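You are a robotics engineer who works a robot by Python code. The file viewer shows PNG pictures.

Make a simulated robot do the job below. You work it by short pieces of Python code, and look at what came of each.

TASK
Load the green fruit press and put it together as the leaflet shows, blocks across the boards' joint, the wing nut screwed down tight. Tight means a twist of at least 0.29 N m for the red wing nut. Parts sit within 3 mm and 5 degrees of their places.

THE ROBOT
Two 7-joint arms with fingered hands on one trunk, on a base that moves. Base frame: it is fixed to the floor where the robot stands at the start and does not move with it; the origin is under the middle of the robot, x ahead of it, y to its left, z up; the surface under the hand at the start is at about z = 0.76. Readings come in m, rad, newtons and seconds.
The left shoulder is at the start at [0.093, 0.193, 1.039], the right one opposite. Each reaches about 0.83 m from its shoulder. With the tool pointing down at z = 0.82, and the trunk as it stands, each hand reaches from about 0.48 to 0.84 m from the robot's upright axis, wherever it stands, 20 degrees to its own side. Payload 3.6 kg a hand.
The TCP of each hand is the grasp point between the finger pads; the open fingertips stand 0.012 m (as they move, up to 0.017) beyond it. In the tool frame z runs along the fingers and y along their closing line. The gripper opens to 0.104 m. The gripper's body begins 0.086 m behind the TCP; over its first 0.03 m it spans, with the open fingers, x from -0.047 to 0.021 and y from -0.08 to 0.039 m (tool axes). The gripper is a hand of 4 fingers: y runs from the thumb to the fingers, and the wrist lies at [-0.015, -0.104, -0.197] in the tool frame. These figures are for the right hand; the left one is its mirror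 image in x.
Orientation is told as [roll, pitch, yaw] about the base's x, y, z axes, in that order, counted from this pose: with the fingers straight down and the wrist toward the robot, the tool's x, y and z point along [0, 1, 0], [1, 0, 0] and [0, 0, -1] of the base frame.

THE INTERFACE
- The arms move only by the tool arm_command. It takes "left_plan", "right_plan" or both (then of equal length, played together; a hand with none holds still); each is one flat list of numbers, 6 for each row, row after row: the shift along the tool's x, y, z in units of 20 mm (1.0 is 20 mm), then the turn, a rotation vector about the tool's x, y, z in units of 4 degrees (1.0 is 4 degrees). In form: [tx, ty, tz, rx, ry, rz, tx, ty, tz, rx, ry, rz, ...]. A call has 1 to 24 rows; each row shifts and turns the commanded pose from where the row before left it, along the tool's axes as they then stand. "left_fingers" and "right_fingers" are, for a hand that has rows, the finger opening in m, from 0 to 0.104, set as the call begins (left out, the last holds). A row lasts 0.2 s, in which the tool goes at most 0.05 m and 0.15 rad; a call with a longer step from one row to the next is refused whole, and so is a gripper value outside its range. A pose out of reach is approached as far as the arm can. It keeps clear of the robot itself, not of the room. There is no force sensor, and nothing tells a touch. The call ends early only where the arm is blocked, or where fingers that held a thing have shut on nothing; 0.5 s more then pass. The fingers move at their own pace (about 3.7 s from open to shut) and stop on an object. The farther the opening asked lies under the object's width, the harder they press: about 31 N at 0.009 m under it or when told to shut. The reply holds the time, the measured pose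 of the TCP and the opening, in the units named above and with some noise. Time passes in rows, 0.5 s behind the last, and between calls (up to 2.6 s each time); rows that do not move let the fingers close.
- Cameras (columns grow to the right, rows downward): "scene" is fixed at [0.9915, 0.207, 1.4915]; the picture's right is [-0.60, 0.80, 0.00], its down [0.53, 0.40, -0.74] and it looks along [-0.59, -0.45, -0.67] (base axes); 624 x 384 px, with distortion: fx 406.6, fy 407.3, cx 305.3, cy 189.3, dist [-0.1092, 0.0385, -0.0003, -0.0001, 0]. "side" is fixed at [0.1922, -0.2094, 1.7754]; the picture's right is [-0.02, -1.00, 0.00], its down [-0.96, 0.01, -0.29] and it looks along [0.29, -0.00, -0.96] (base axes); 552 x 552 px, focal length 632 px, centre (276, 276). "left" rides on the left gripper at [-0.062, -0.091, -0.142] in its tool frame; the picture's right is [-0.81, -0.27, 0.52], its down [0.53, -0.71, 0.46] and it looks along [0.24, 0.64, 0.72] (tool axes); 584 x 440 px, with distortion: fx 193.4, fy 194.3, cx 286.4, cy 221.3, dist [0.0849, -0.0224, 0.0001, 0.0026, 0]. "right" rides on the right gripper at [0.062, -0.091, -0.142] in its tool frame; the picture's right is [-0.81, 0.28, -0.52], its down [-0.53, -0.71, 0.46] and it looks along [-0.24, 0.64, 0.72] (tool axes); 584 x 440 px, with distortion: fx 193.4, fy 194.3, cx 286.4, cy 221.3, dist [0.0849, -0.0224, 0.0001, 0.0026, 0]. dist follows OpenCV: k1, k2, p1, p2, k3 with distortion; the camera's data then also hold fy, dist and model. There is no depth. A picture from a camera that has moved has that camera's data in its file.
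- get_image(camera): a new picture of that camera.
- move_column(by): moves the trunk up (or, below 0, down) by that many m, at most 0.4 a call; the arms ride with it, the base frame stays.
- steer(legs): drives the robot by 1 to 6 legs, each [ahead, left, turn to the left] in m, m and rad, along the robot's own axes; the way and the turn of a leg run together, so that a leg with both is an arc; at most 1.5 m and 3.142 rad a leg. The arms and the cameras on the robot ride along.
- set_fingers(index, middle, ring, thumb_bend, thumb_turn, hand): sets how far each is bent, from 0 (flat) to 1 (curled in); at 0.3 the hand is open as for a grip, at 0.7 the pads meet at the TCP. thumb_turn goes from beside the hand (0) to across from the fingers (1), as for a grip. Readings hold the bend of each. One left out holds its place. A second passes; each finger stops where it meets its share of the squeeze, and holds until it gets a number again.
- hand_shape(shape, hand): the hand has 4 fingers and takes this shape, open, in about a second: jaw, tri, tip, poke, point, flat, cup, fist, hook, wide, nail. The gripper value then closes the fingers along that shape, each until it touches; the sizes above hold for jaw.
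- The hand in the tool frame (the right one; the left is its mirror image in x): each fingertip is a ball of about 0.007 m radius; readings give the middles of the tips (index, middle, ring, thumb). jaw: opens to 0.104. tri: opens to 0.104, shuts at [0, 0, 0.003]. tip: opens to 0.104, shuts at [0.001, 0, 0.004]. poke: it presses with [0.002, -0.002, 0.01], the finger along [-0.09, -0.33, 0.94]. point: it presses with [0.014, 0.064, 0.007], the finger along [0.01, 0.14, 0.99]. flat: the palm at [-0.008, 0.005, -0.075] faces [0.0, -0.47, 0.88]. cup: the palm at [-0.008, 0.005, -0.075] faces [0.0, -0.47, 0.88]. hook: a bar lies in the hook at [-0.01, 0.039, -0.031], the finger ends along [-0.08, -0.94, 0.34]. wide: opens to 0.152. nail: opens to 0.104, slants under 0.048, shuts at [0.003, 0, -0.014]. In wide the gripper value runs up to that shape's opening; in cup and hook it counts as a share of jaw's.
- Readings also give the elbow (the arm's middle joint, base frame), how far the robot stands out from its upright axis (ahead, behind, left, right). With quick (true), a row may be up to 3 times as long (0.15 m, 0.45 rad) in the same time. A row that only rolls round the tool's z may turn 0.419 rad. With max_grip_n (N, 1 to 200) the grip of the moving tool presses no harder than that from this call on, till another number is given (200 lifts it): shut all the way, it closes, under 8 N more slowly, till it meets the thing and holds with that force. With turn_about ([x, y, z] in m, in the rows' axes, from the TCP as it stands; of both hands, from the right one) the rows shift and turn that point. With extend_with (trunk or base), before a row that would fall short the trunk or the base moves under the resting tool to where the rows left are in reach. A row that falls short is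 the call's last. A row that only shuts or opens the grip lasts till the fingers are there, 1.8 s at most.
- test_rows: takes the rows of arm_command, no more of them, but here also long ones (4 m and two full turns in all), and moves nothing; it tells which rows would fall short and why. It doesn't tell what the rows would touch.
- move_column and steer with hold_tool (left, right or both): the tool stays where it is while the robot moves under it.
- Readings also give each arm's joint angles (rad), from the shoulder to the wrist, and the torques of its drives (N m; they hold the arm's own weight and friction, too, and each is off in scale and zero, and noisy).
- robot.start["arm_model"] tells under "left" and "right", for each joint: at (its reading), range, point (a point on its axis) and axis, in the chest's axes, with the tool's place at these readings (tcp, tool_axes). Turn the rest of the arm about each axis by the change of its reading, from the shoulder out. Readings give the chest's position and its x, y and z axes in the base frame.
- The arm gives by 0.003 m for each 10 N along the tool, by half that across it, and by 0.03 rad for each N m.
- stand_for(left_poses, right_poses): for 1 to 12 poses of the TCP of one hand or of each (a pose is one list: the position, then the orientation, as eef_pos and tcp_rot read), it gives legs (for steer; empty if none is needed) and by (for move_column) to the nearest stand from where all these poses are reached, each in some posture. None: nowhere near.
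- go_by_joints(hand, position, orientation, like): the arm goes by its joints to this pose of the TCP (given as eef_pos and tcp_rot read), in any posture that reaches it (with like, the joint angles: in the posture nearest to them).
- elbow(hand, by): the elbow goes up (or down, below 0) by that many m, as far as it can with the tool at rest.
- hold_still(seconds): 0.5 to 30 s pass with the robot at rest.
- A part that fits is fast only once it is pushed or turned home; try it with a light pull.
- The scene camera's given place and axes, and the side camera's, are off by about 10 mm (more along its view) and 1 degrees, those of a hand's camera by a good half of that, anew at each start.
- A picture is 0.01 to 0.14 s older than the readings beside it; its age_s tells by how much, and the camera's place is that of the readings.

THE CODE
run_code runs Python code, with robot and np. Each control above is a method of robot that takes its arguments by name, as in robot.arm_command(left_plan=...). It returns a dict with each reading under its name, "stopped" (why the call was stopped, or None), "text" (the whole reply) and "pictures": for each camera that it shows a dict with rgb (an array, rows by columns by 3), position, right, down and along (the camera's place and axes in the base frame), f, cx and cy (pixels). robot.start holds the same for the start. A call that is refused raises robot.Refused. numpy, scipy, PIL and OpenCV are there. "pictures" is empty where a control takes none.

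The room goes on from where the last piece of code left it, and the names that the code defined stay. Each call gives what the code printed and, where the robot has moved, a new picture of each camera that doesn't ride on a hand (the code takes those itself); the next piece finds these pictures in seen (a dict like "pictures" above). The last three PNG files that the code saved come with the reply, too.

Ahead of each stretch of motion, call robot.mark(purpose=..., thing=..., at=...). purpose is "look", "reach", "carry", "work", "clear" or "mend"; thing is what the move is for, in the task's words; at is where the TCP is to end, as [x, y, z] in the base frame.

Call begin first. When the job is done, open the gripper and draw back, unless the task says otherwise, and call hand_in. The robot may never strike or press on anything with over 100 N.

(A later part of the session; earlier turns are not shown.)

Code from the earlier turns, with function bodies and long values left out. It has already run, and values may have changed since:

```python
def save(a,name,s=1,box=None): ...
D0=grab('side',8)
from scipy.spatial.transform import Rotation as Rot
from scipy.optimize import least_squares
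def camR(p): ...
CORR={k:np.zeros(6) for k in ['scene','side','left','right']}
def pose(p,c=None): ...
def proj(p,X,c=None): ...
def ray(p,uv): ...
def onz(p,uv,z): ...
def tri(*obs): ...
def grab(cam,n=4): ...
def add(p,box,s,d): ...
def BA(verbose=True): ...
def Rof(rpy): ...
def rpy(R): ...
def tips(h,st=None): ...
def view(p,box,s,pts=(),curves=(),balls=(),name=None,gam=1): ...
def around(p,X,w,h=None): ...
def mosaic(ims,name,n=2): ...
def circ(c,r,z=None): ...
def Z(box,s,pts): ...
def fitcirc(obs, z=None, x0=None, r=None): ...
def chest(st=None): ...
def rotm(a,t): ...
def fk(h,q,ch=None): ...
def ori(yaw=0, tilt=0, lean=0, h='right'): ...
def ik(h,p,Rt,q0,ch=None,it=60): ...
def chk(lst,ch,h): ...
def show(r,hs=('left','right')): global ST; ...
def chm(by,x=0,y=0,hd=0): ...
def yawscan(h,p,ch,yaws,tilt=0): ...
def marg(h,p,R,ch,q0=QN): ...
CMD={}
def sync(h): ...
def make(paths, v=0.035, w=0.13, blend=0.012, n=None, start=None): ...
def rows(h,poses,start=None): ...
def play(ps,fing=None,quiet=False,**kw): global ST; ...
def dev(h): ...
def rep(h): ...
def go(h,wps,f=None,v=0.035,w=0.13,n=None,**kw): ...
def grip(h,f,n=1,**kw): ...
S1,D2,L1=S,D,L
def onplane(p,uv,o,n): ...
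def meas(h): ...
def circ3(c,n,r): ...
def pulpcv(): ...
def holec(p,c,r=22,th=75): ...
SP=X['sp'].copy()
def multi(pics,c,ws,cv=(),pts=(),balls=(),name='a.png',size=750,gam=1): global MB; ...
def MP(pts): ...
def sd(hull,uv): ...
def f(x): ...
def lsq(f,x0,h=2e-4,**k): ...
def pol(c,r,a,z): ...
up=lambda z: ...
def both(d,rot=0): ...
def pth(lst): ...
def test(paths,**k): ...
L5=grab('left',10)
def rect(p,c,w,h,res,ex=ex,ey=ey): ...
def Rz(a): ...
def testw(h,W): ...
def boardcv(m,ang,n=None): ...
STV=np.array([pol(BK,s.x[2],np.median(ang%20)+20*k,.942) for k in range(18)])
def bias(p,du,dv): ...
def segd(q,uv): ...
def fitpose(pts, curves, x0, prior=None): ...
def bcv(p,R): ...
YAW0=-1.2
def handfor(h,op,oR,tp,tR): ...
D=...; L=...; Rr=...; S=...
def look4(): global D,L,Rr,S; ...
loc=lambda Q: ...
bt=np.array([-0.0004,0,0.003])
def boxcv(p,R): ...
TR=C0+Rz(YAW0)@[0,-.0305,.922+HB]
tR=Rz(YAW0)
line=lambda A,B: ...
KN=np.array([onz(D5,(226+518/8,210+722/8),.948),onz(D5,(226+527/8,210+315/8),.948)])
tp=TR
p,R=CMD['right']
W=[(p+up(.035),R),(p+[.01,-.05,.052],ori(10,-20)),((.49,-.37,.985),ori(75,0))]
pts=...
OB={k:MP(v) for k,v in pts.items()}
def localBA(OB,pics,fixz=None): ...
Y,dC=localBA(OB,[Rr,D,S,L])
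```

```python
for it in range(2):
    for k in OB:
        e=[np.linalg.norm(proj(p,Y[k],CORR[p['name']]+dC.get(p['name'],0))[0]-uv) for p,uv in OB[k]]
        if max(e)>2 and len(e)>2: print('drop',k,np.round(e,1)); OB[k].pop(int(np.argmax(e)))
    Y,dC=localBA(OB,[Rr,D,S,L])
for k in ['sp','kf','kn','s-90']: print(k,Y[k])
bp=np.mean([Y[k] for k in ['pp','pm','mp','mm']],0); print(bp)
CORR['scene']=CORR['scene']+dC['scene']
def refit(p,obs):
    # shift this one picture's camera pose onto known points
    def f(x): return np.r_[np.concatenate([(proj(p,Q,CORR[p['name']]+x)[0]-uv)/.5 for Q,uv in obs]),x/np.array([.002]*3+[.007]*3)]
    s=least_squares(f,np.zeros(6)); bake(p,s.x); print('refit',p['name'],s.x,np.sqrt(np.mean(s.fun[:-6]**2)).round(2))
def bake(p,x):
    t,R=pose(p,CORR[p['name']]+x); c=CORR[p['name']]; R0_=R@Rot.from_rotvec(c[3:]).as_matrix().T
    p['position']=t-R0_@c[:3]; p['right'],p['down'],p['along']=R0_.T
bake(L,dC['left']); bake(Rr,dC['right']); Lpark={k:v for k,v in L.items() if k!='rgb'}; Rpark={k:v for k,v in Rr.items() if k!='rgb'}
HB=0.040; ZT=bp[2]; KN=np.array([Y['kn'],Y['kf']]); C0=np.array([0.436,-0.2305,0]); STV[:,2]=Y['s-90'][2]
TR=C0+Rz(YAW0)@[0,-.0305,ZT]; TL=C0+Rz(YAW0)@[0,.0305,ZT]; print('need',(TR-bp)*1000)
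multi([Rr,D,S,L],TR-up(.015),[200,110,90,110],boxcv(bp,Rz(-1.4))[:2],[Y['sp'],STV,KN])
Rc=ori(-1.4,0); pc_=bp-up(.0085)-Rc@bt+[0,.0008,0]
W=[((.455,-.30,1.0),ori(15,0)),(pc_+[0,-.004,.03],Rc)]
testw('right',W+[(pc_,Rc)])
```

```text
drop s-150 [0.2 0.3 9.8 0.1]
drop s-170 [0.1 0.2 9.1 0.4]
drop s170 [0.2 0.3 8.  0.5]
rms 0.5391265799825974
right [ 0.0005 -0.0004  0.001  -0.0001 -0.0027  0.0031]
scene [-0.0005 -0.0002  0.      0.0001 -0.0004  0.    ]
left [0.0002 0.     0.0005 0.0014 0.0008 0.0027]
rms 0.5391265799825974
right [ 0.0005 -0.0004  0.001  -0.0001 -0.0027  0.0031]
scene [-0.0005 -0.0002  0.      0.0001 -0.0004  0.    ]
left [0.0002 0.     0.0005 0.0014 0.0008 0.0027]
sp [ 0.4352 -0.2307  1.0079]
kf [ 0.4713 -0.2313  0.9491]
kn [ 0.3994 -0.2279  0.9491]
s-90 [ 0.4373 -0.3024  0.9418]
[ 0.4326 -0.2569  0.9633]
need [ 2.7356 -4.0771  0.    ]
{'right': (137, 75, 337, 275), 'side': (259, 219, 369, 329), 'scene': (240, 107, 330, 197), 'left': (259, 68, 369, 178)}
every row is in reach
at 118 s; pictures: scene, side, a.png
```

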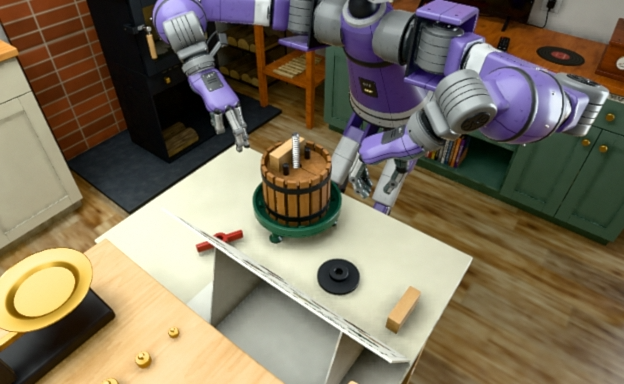

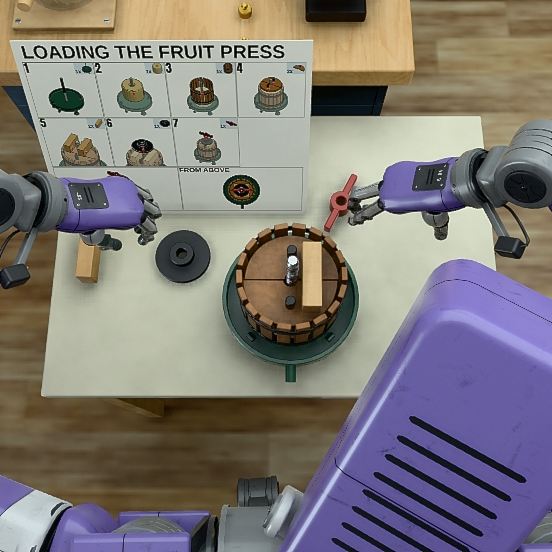

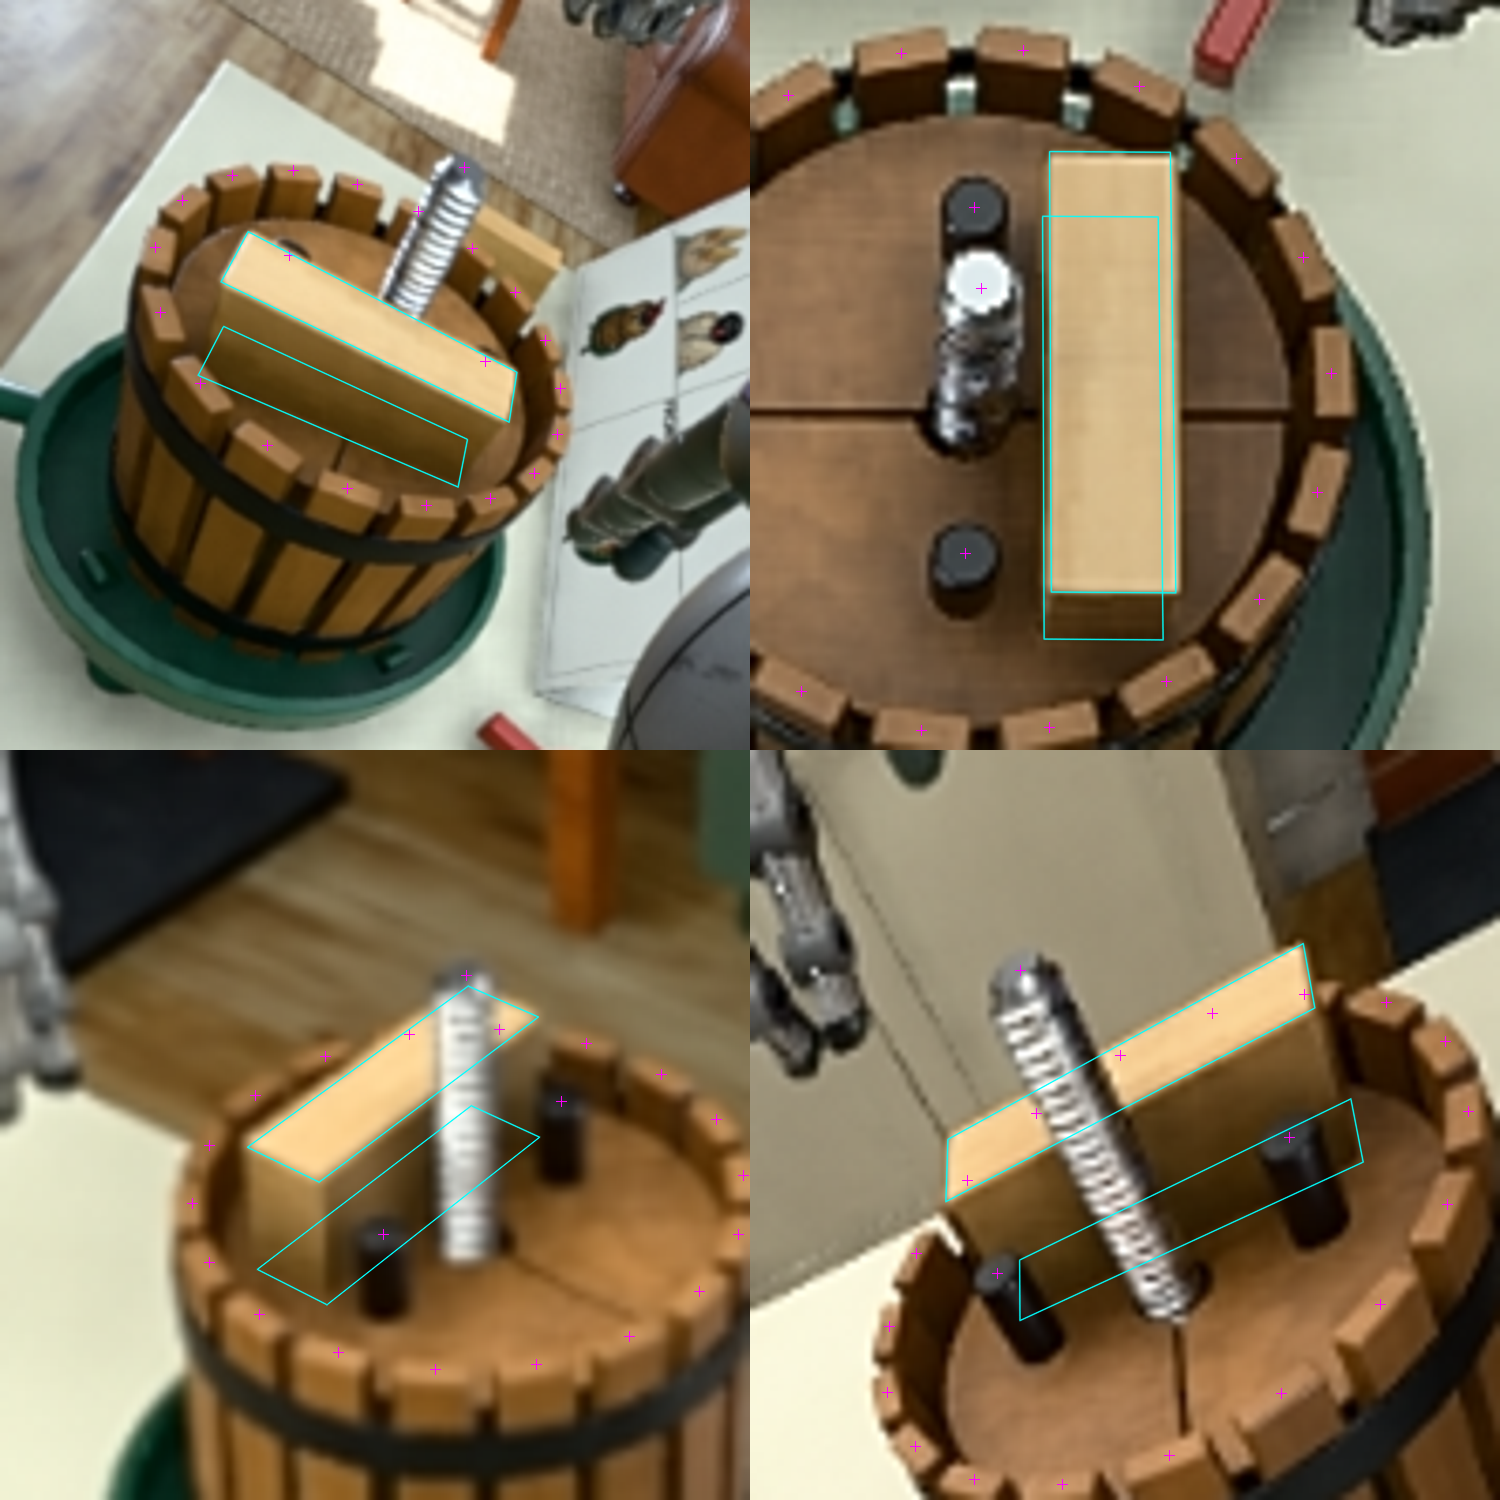

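```python
pc_=bp-up(.0085)-Rc@bt+[-.0012,0,0]
W=[((.455,-.30,1.0),ori(15,0)),(pc_+[0,-.003,.03],Rc),(pc_+up(.015),Rc),(pc_,Rc)]
robot.mark(purpose='mend',thing='block',at=pc_.tolist())
go('right',W,v=[.035,.025,.012,.01],f=0.104)
def lookL():
    look4(); L.update(Lpark); bias(Rr,-2.0,0.5)
lookL()
multi([Rr,S,L],TR-up(.015),[200,90,110],boxcv(bp,Rz(-1.4))[:2],[Y['sp'],STV,KN],balls=tips('right'),gam=.7)
```

```text
t 121.6 right [0.4319, -0.2579, 0.9566] dev mm [ 0.5 -1.4 -1.2] deg [ 0.11 -0.17  0.08] w 0.1008 tri chest [0.0714, -0.2704, 1.1252]
   q [2.529, 0.36, -1.782, 2.264, 1.208, -1.506, 1.96] tau [11.29, 0.52, 5.48, -2.05, -0.58, -0.09, 0.17]
   tips [[0.0083, 0.0566, 0.0029], [-0.0087, 0.059, 0.0039], [-0.025, -0.0071, -0.0546], [-0.0006, -0.0601, 0.0019]] bend [0.31, 0.3, 0.95, 0.32, 0.97]
{'right': (184, 164, 384, 364), 'scene': (240, 107, 330, 197), 'left': (259, 68, 369, 178)}
at 122 s; pictures: scene, side, a.png
```

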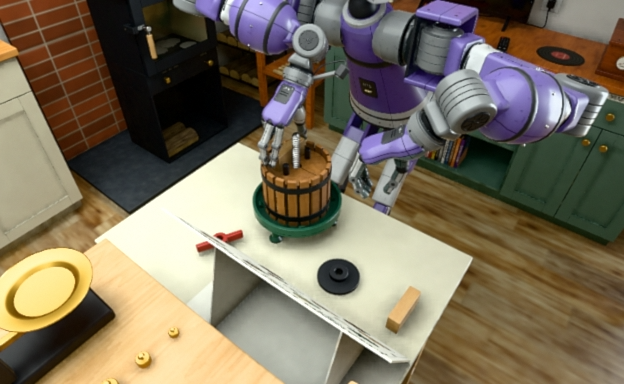

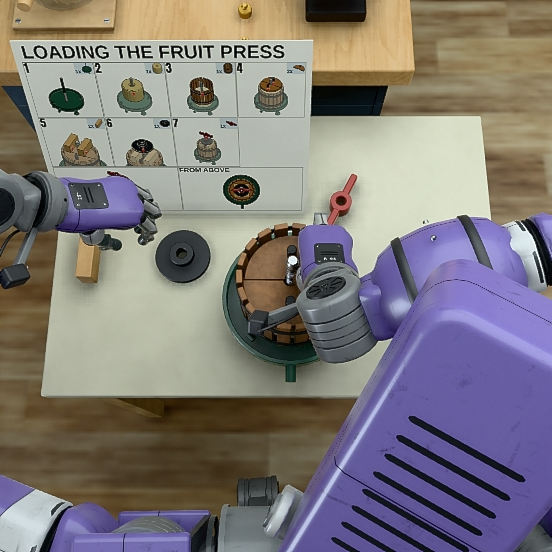

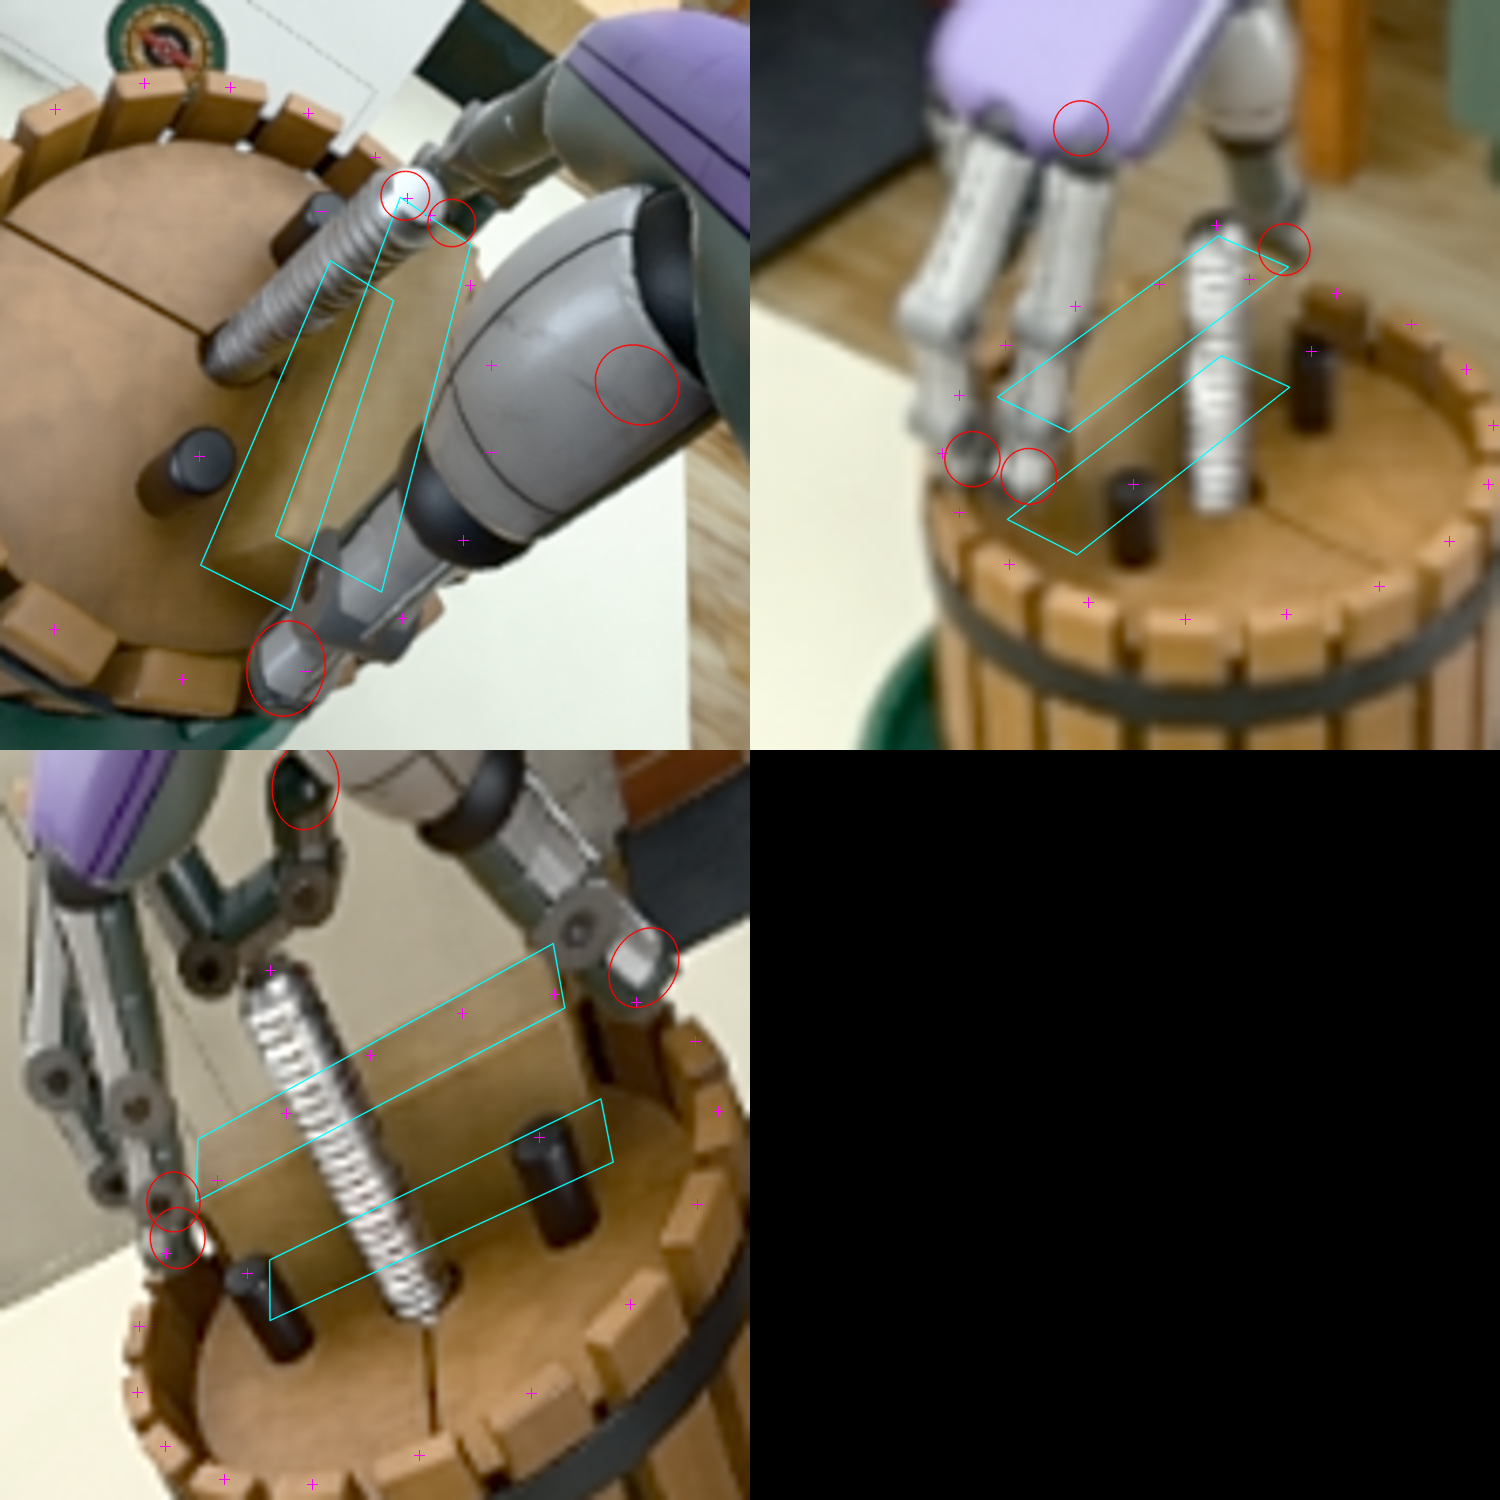

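```python
grip('right',0.07,max_grip_n=10,quiet=True)
p,R=CMD['right']; d=TR-bp
play({'right':[(p+up(.003),R),(p+up(.003)+d/2,R),(p+up(.003)+d,R),(p+d+up(.001),R),(p+d+up(.0),R)]})
lookL()
multi([Rr,S,L,D],TR-up(.015),[200,90,110,110],boxcv(TR,Rz(-1.4))[:2],[Y['sp'],STV,KN],gam=.7)
```

```text
t 124.3 right [0.4352, -0.2618, 0.9577] dev mm [ 1.  -1.2 -0.1] deg [ 0.11 -0.17  0.08] w 0.086 tri chest [0.0714, -0.2705, 1.1252]
   q [2.527, 0.377, -1.784, 2.264, 1.203, -1.503, 1.946] tau [11.74, -0.08, 6.06, -2.62, -0.69, -0.13, 0.24]
   tips [[0.0086, 0.0503, 0.0042], [-0.0087, 0.0504, 0.0043], [-0.025, -0.0049, -0.0662], [-0.0005, -0.0513, 0.0034]] bend [0.37, 0.37, 1.0, 0.37, 0.98]
{'right': (180, 165, 380, 365), 'scene': (240, 107, 330, 197), 'left': (259, 68, 369, 178), 'side': (259, 219, 369, 329)}
at 124 s; pictures: scene, side, a.png
```

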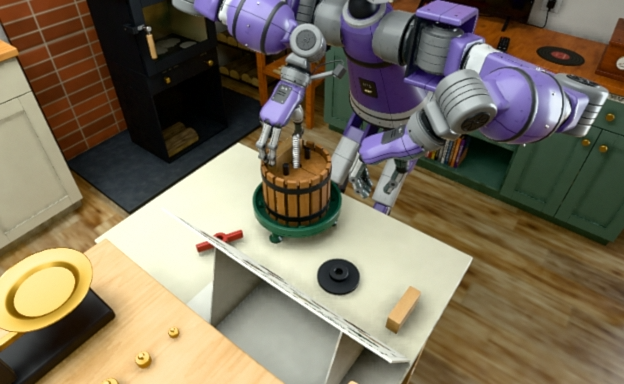

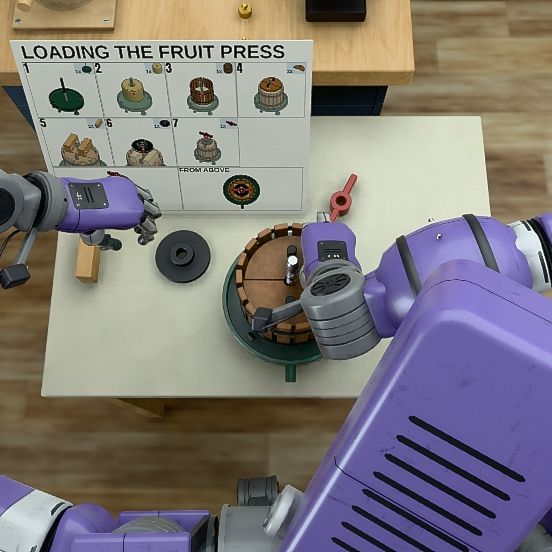

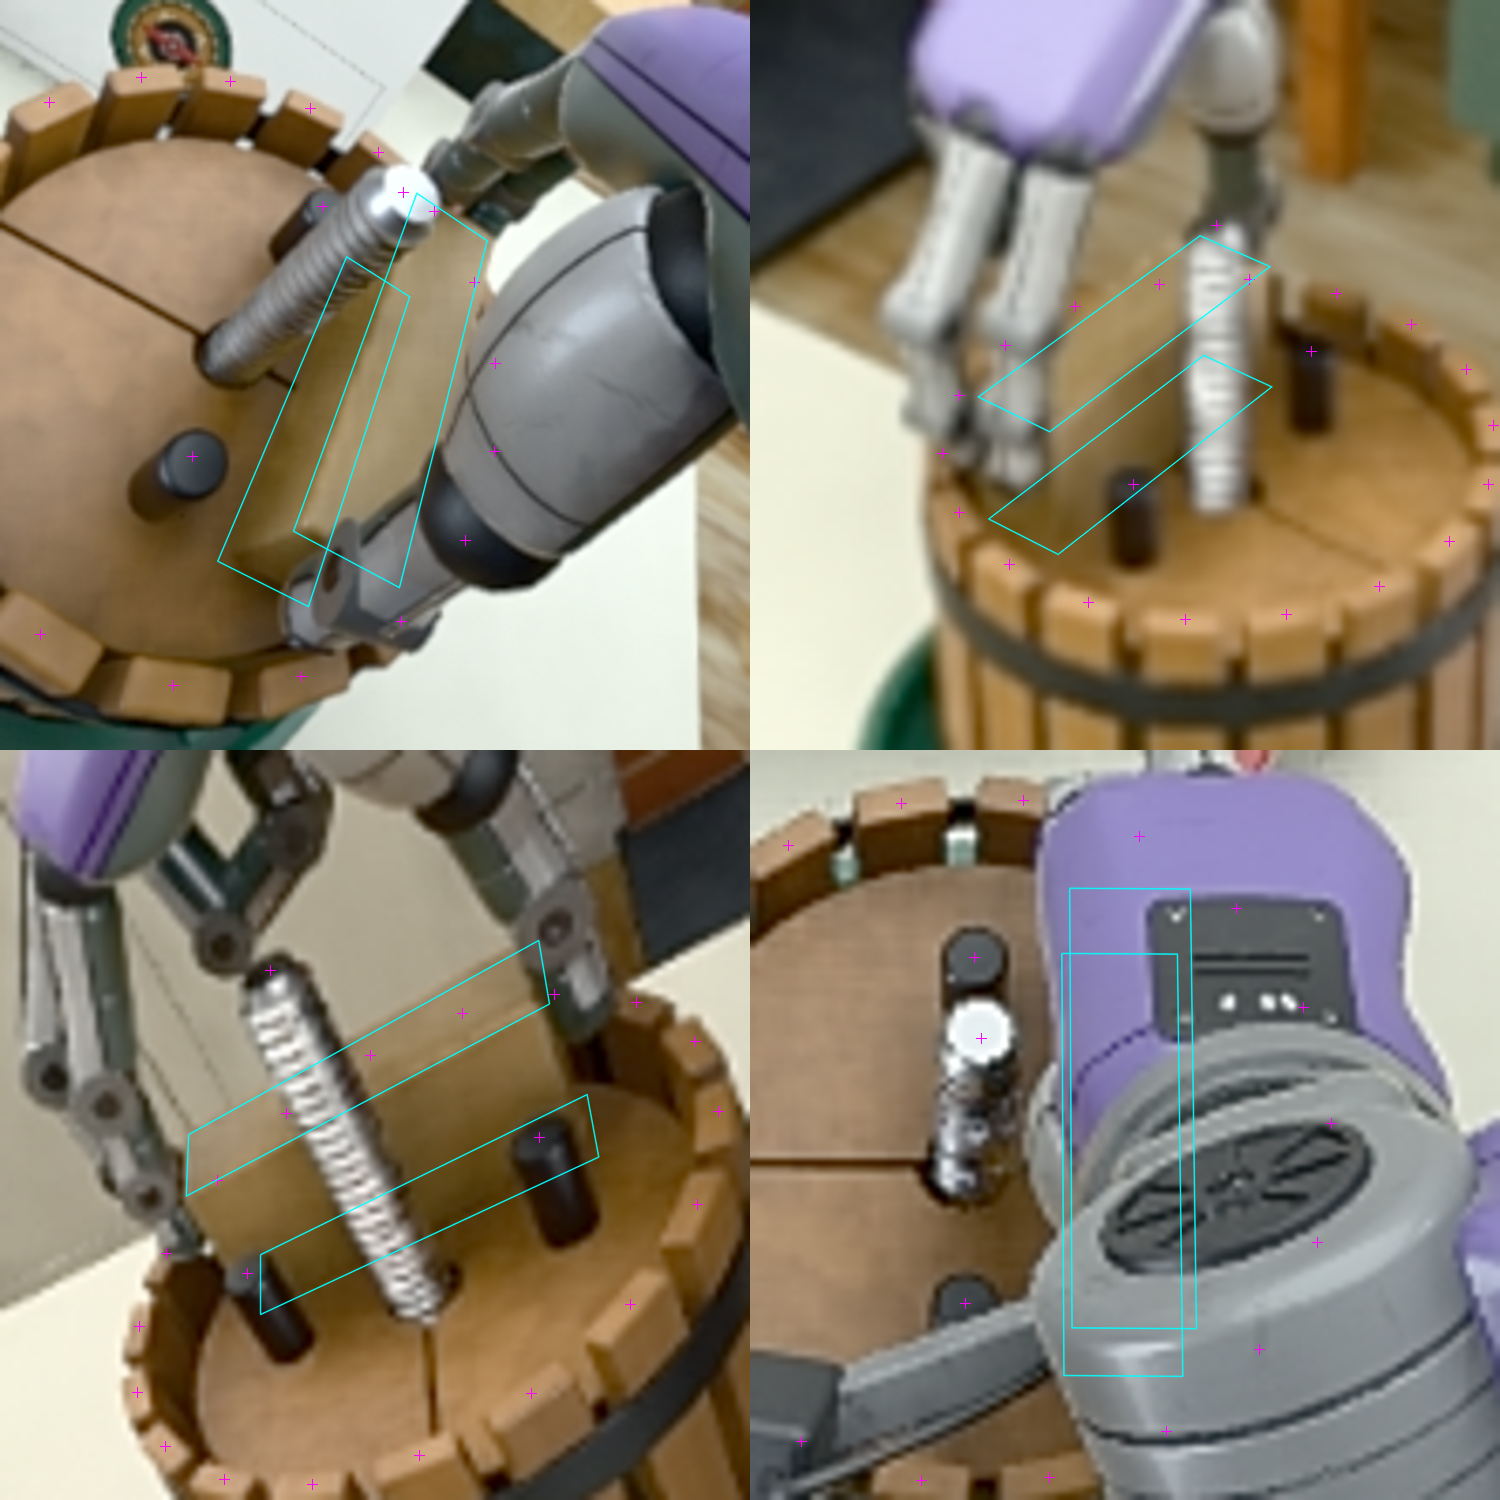

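```python
p,R=CMD['right']
play({'right':[(p+[-.0009,.0003,-.0015],R)]})
robot.mark(purpose='clear',thing='block',at=[0.49,-0.37,0.985])
grip('right',0.102,quiet=True)
p,R=CMD['right']
W=[(p+up(.03),R),(p+[.012,-.04,.042],ori(12,0)),((.49,-.37,.985),ori(75,0))]
go('right',W,v=[.015,.03,.035])
lookL()
multi([Rr,D,S,L],TR-up(.015),[200,110,90,110],boxcv(TR,Rz(YAW0))[:2],[Y['sp'],STV,KN])
```

```text
t 124.6 right [0.4335, -0.2609, 0.9577] dev mm [ 0.2 -0.6  1.4] deg [ 0.11 -0.29  0.08] w 0.086 tri chest [0.0714, -0.2704, 1.1252]
   q [2.525, 0.375, -1.785, 2.267, 1.199, -1.504, 1.951] tau [11.65, -0.34, 5.59, -1.93, -0.46, -0.18, 0.22]
   tips [[0.0086, 0.0503, 0.0042], [-0.0087, 0.0504, 0.0043], [-0.025, -0.0049, -0.0662], [-0.0005, -0.0513, 0.0034]] bend [0.37, 0.37, 1.0, 0.37, 0.98]
t 129.9 right [0.4902, -0.3701, 0.9851] dev mm [ 0.2 -0.1  0.1] deg [ 0.26 -0.13  0.11] w 0.0947 tri chest [0.072, -0.27, 1.1243]
   q [2.354, 0.935, -1.639, 1.909, 1.972, -1.025, -0.396] tau [12.39, -2.75, 7.2, -1.92, 0.37, 0.5, 0.12]
   tips [[0.0079, 0.0582, 0.0035], [-0.0089, 0.0577, 0.0035], [-0.0252, -0.0068, -0.055], [-0.0002, -0.0585, 0.0019]] bend [0.32, 0.31, 0.95, 0.35, 0.97]
{'right': (138, 75, 338, 275), 'side': (259, 219, 369, 329), 'scene': (240, 107, 330, 197), 'left': (259, 68, 369, 178)}
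at 131 s; pictures: scene, side, a.png
```

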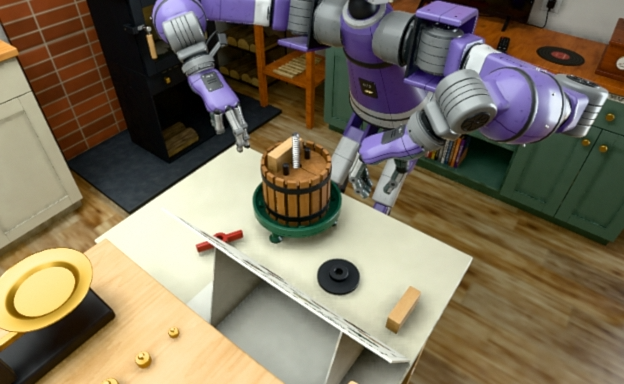

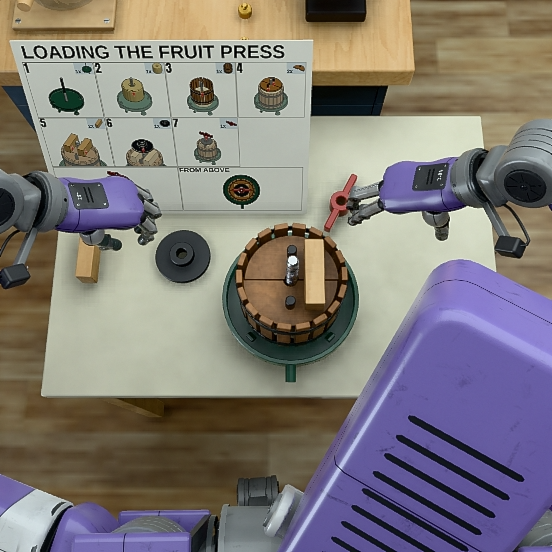

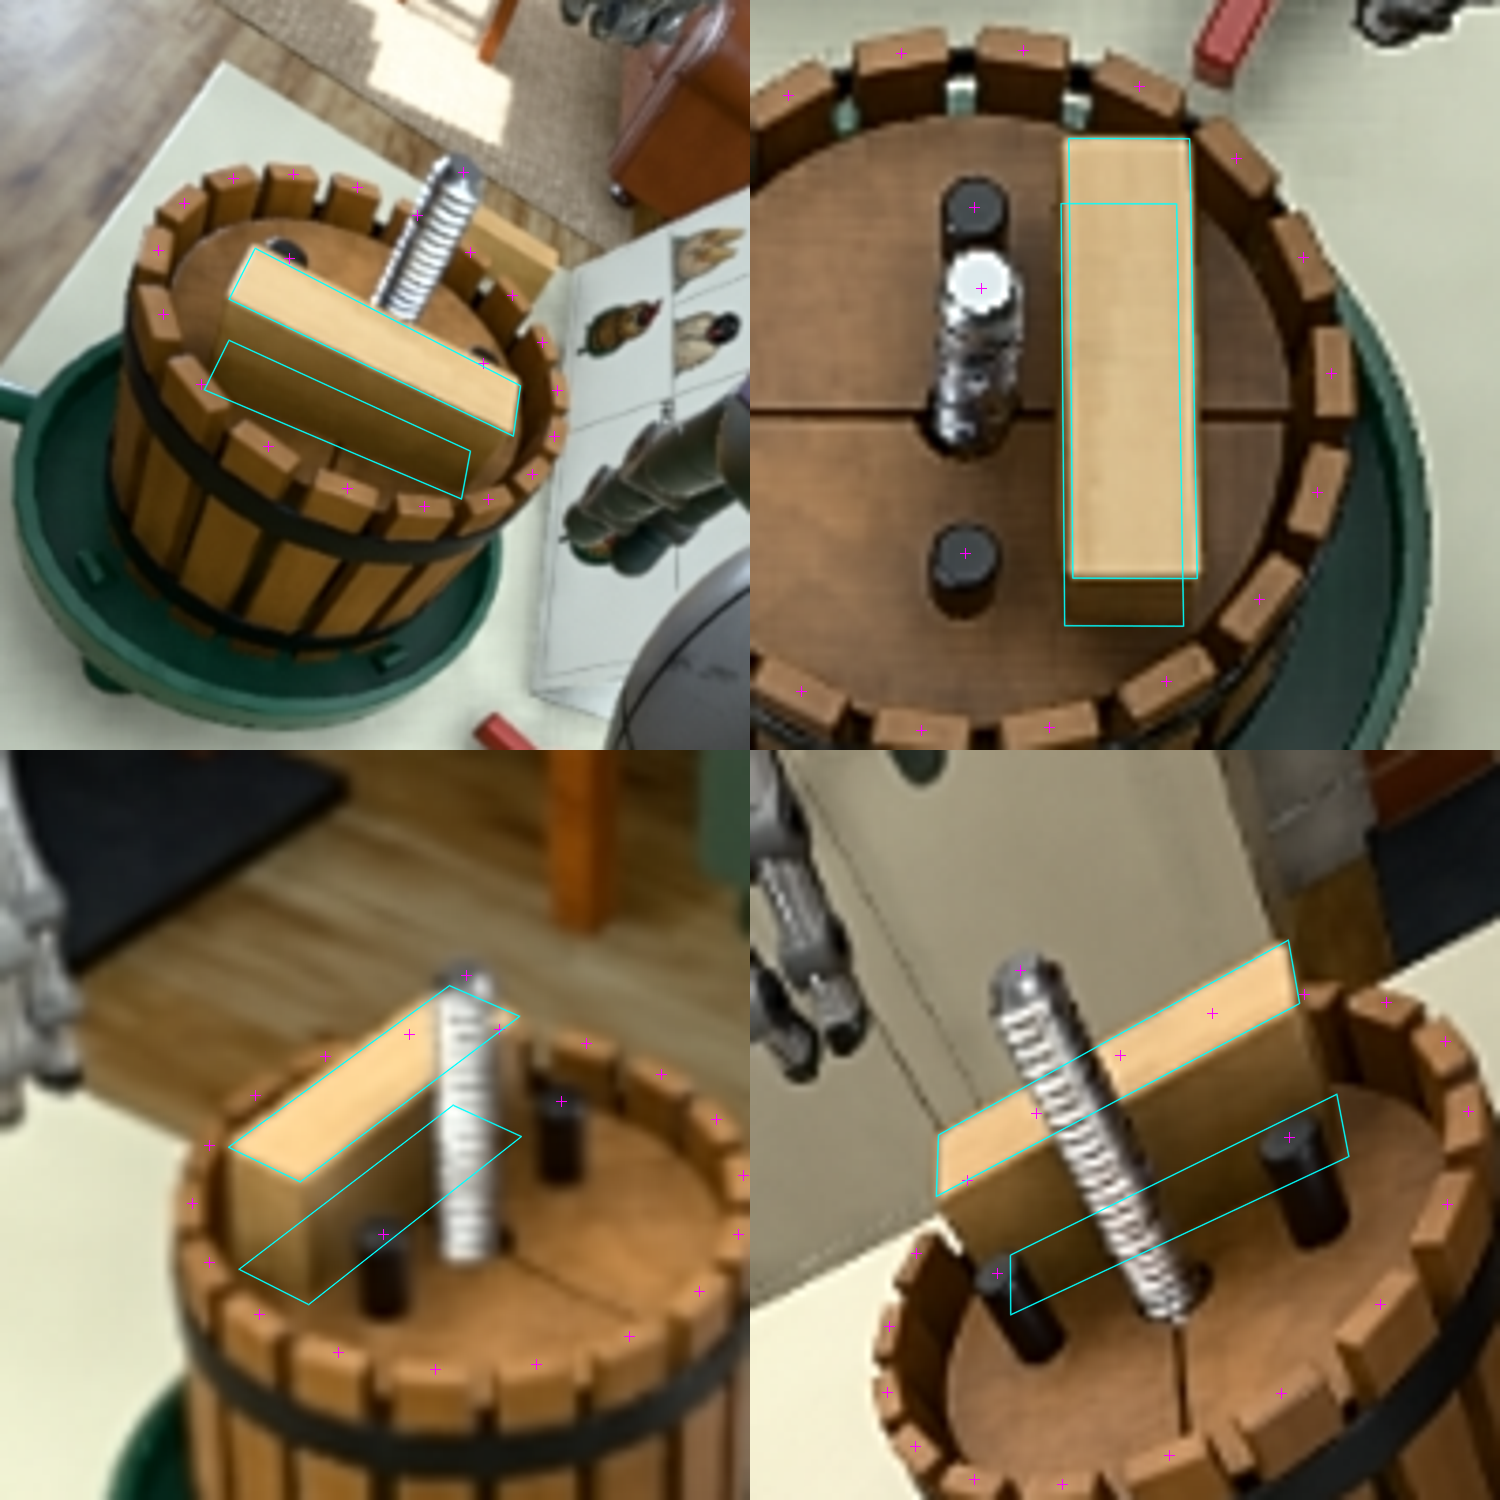

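```python
bc=boxcv(TR+[.0003,.0003,0],Rz(-1.0))[0]
ob=MP([(522,381),(512,434),(227,296),(254,245),(456,167),(346,489),(264,446),(425,507),(159,311),(291,172),(231,177)])
refit(Rr,list(zip([bc[0],bc[1],bc[2],bc[3],Y['sp'],STV[13],STV[12],STV[14],STV[10],STV[6],STV[7]],[uv for p,uv in ob])))
Rpark={k:v for k,v in Rr.items() if k!='rgb'}
ch=chest()
print([(t,round(marg('left',(.4366,-.2,.958),ori(-1.2,t,0,'left'),ch,np.array([2.5,.36,-1.78,2.2,1.2,-1.5,1.96]))[0],2)) for t in (5,0,-5,-10,-15,-20)])
cl=np.array([onz(D2,uv,.7993) for uv in Z((65,215),12,[(197,113),(370,114),(311,738),(131,736)])]); BL=cl.mean(0); e=cl[0]+cl[1]-cl[2]-cl[3]; aL=np.degrees(np.arctan2(e[1],e[0])); print(BL,aL)
btL=bt*[-1,1,1]
for t in (0,-8,-14):
    Rl=ori(aL,t,0,'left'); pl_=BL-up(.009)-Rl@btL; Rl2=Rz(YAW0-aL)@Rl; pl2=TL-up(.009)-Rl2@btL
    testw('left',[(pl_+up(.03),Rl),(pl_,Rl),(pl_+up(.04),Rl),((.48,-.04,.98),Rl),(pl2+[.005,.03,.065],Rl2),(pl2+up(.028),Rl2),(pl2,Rl2)])
```

```text
refit right [ 0.0009  0.0004  0.0018 -0.0003 -0.0039  0.0042] 0.82
[(5, np.float64(0.07)), (0, np.float64(0.1)), (-5, np.float64(0.12)), (-10, np.float64(0.15)), (-15, np.float64(0.18)), (-20, np.float64(0.22))]
[0.527  0.0993 0.7993] -1.5046644864050276
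every row is in reach
every row is in reach
every row is in reach
at 133 s; pictures: scene, side
```

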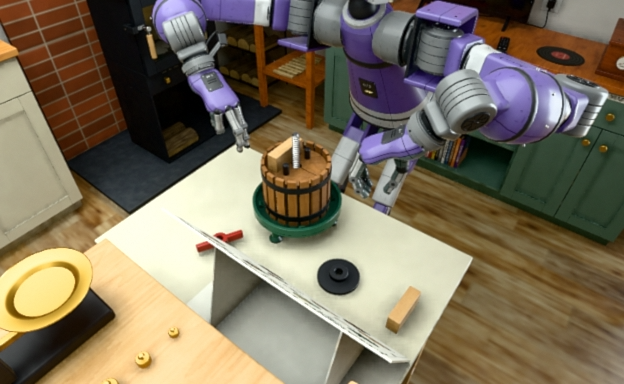

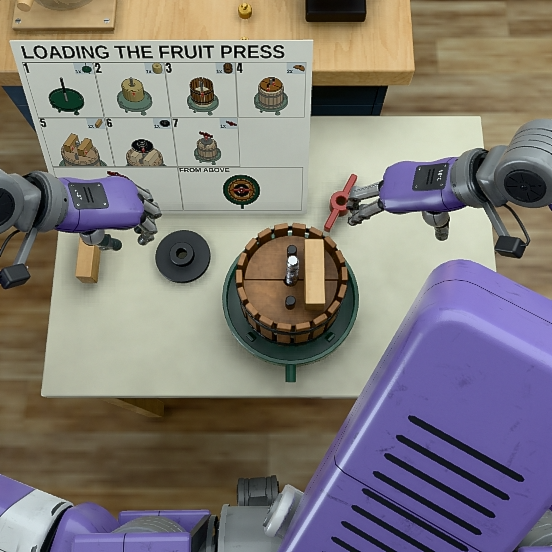

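```python
Rl=ori(aL); pl_=BL-up(.009)-Rl@btL
robot.mark(purpose='reach',thing='second block',at=pl_.tolist())
r=robot.hand_shape(shape='tri',hand='left'); ST=r
go('left',[(pl_+[-.012,-.008,.065],ori(-8)),(pl_+up(.027),Rl)],v=[.04,.02])
def lookR():
    look4(); Rr.update(Rpark)
lookR(); bias(L,0.8,-1.0)
multi([L,D,S],BL,[200,110,90],boxcv(BL,Rz(aL)),balls=tips('left'))
```

```text
t 136.8 left [0.5278, 0.0979, 0.8176] dev mm [ 0.8 -1.  -2.7] deg [-0.23 -0.05  0.13] w 0.0979 tri chest [0.0713, -0.2703, 1.1255]
   q [1.874, 1.408, -1.614, 1.89, 1.026, -0.759, 0.7] tau [9.36, 3.71, 6.03, 0.5, -0.37, 0.41, -0.11]
   tips [[-0.009, 0.0592, 0.0039], [0.0088, 0.0591, 0.0042], [0.0243, -0.0073, -0.0545], [-0.0006, -0.0599, 0.0011]] bend [0.3, 0.3, 0.95, 0.34, 0.97]
{'left': (185, 159, 385, 359), 'side': (31, 195, 141, 305), 'scene': (360, 257, 450, 347)}
at 138 s; pictures: scene, side, a.png
```

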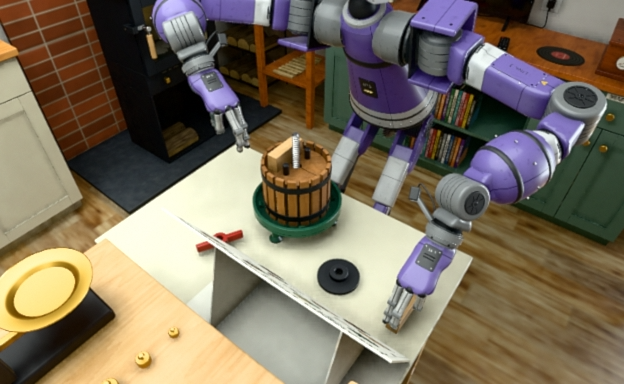

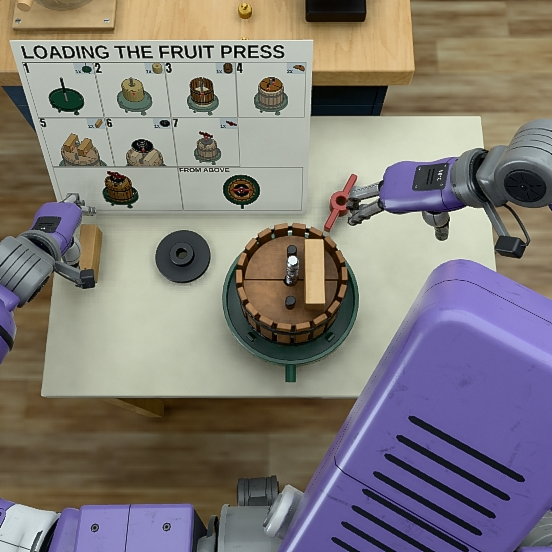

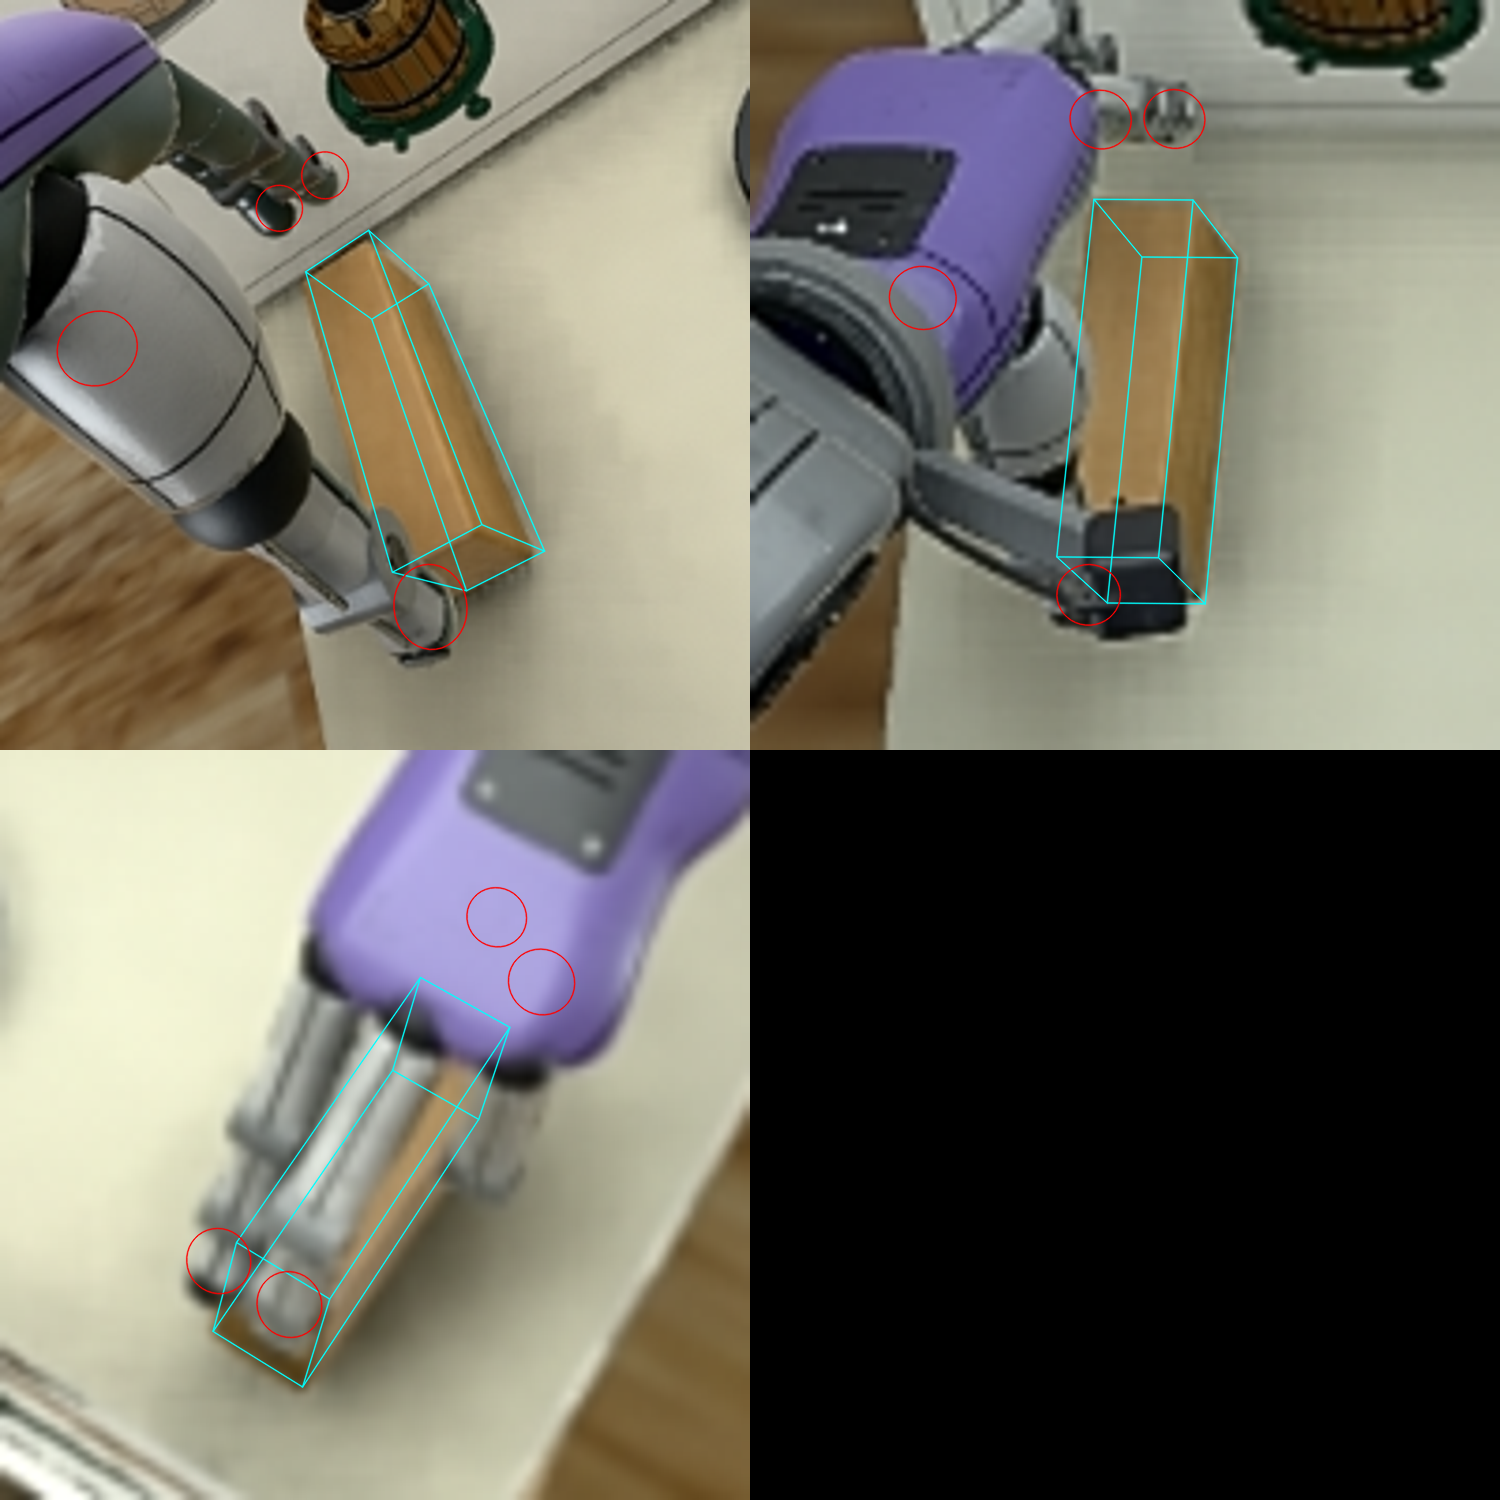

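```python
L6=L
CMD['left']=(CMD['left'][0]+[.0007,-.0008,-.002],CMD['left'][1])
go('left',[(pl_+up(.014),Rl),(pl_,Rl)],v=.012,quiet=True)
grip('left',0.07,max_grip_n=10)
L7=grab('left')
tp=TL+up(.012); tR=Rz(YAW0); hp,hR=handfor('left',BL,Rz(aL),tp,tR)
W=[(pl_+up(.04),Rl),((.485,-.03,.985),Rl),(hp+[.006,.035,.052],hR),(hp+[0,.003,.03],hR),(hp,hR)]
if 0.078<ST['left_width']<0.093 and testw('left',W):
    robot.mark(purpose='carry',thing='second block',at=(hp-up(.012)).tolist())
    go('left',W,v=[.02,.038,.035,.02,.01])
    lookR(); bias(L,0,0)
    multi([L,D,S,Rr],tp-up(.015),[200,110,90,130],boxcv(tp,tR)[:2],[Y['sp'],STV,KN,bc[:4]],gam=.75)
```

```text
t 142.3 left [0.5266, 0.1002, 0.7941] dev mm [-0.4  1.3  0.8] deg [-0.06 -0.17  0.01] w 0.0876 tri chest [0.0713, -0.2702, 1.1255]
   q [1.824, 1.389, -1.63, 1.862, 0.97, -0.703, 0.737] tau [9.01, 3.9, 5.93, 0.55, -0.3, 0.57, -0.07]
   tips [[-0.009, 0.052, 0.0043], [0.0085, 0.052, 0.0039], [0.0252, -0.007, -0.0613], [0.0006, -0.0491, 0.0027]] bend [0.35, 0.36, 0.99, 0.37, 0.98]
every row is in reach
t 146.7 left [0.4372, -0.2002, 0.9696] dev mm [0.6 0.2 0.3] deg [-0.06 -0.11  0.28] w 0.0875 tri chest [0.0713, -0.2702, 1.125]
   q [2.241, 0.719, -1.466, 2.412, 1.115, -1.684, 1.63] tau [11.6, 0.08, 4.47, -1.39, -0.81, -0.08, -0.09]
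   tips [[-0.009, 0.052, 0.0043], [0.0085, 0.052, 0.0039], [0.0253, -0.005, -0.0653], [0.0006, -0.0491, 0.0027]] bend [0.35, 0.36, 1.0, 0.37, 0.99]
{'left': (181, 157, 381, 357), 'side': (214, 216, 324, 326), 'scene': (262, 112, 352, 202), 'right': (184, 73, 314, 203)}
at 148 s; pictures: scene, side, a.png
```

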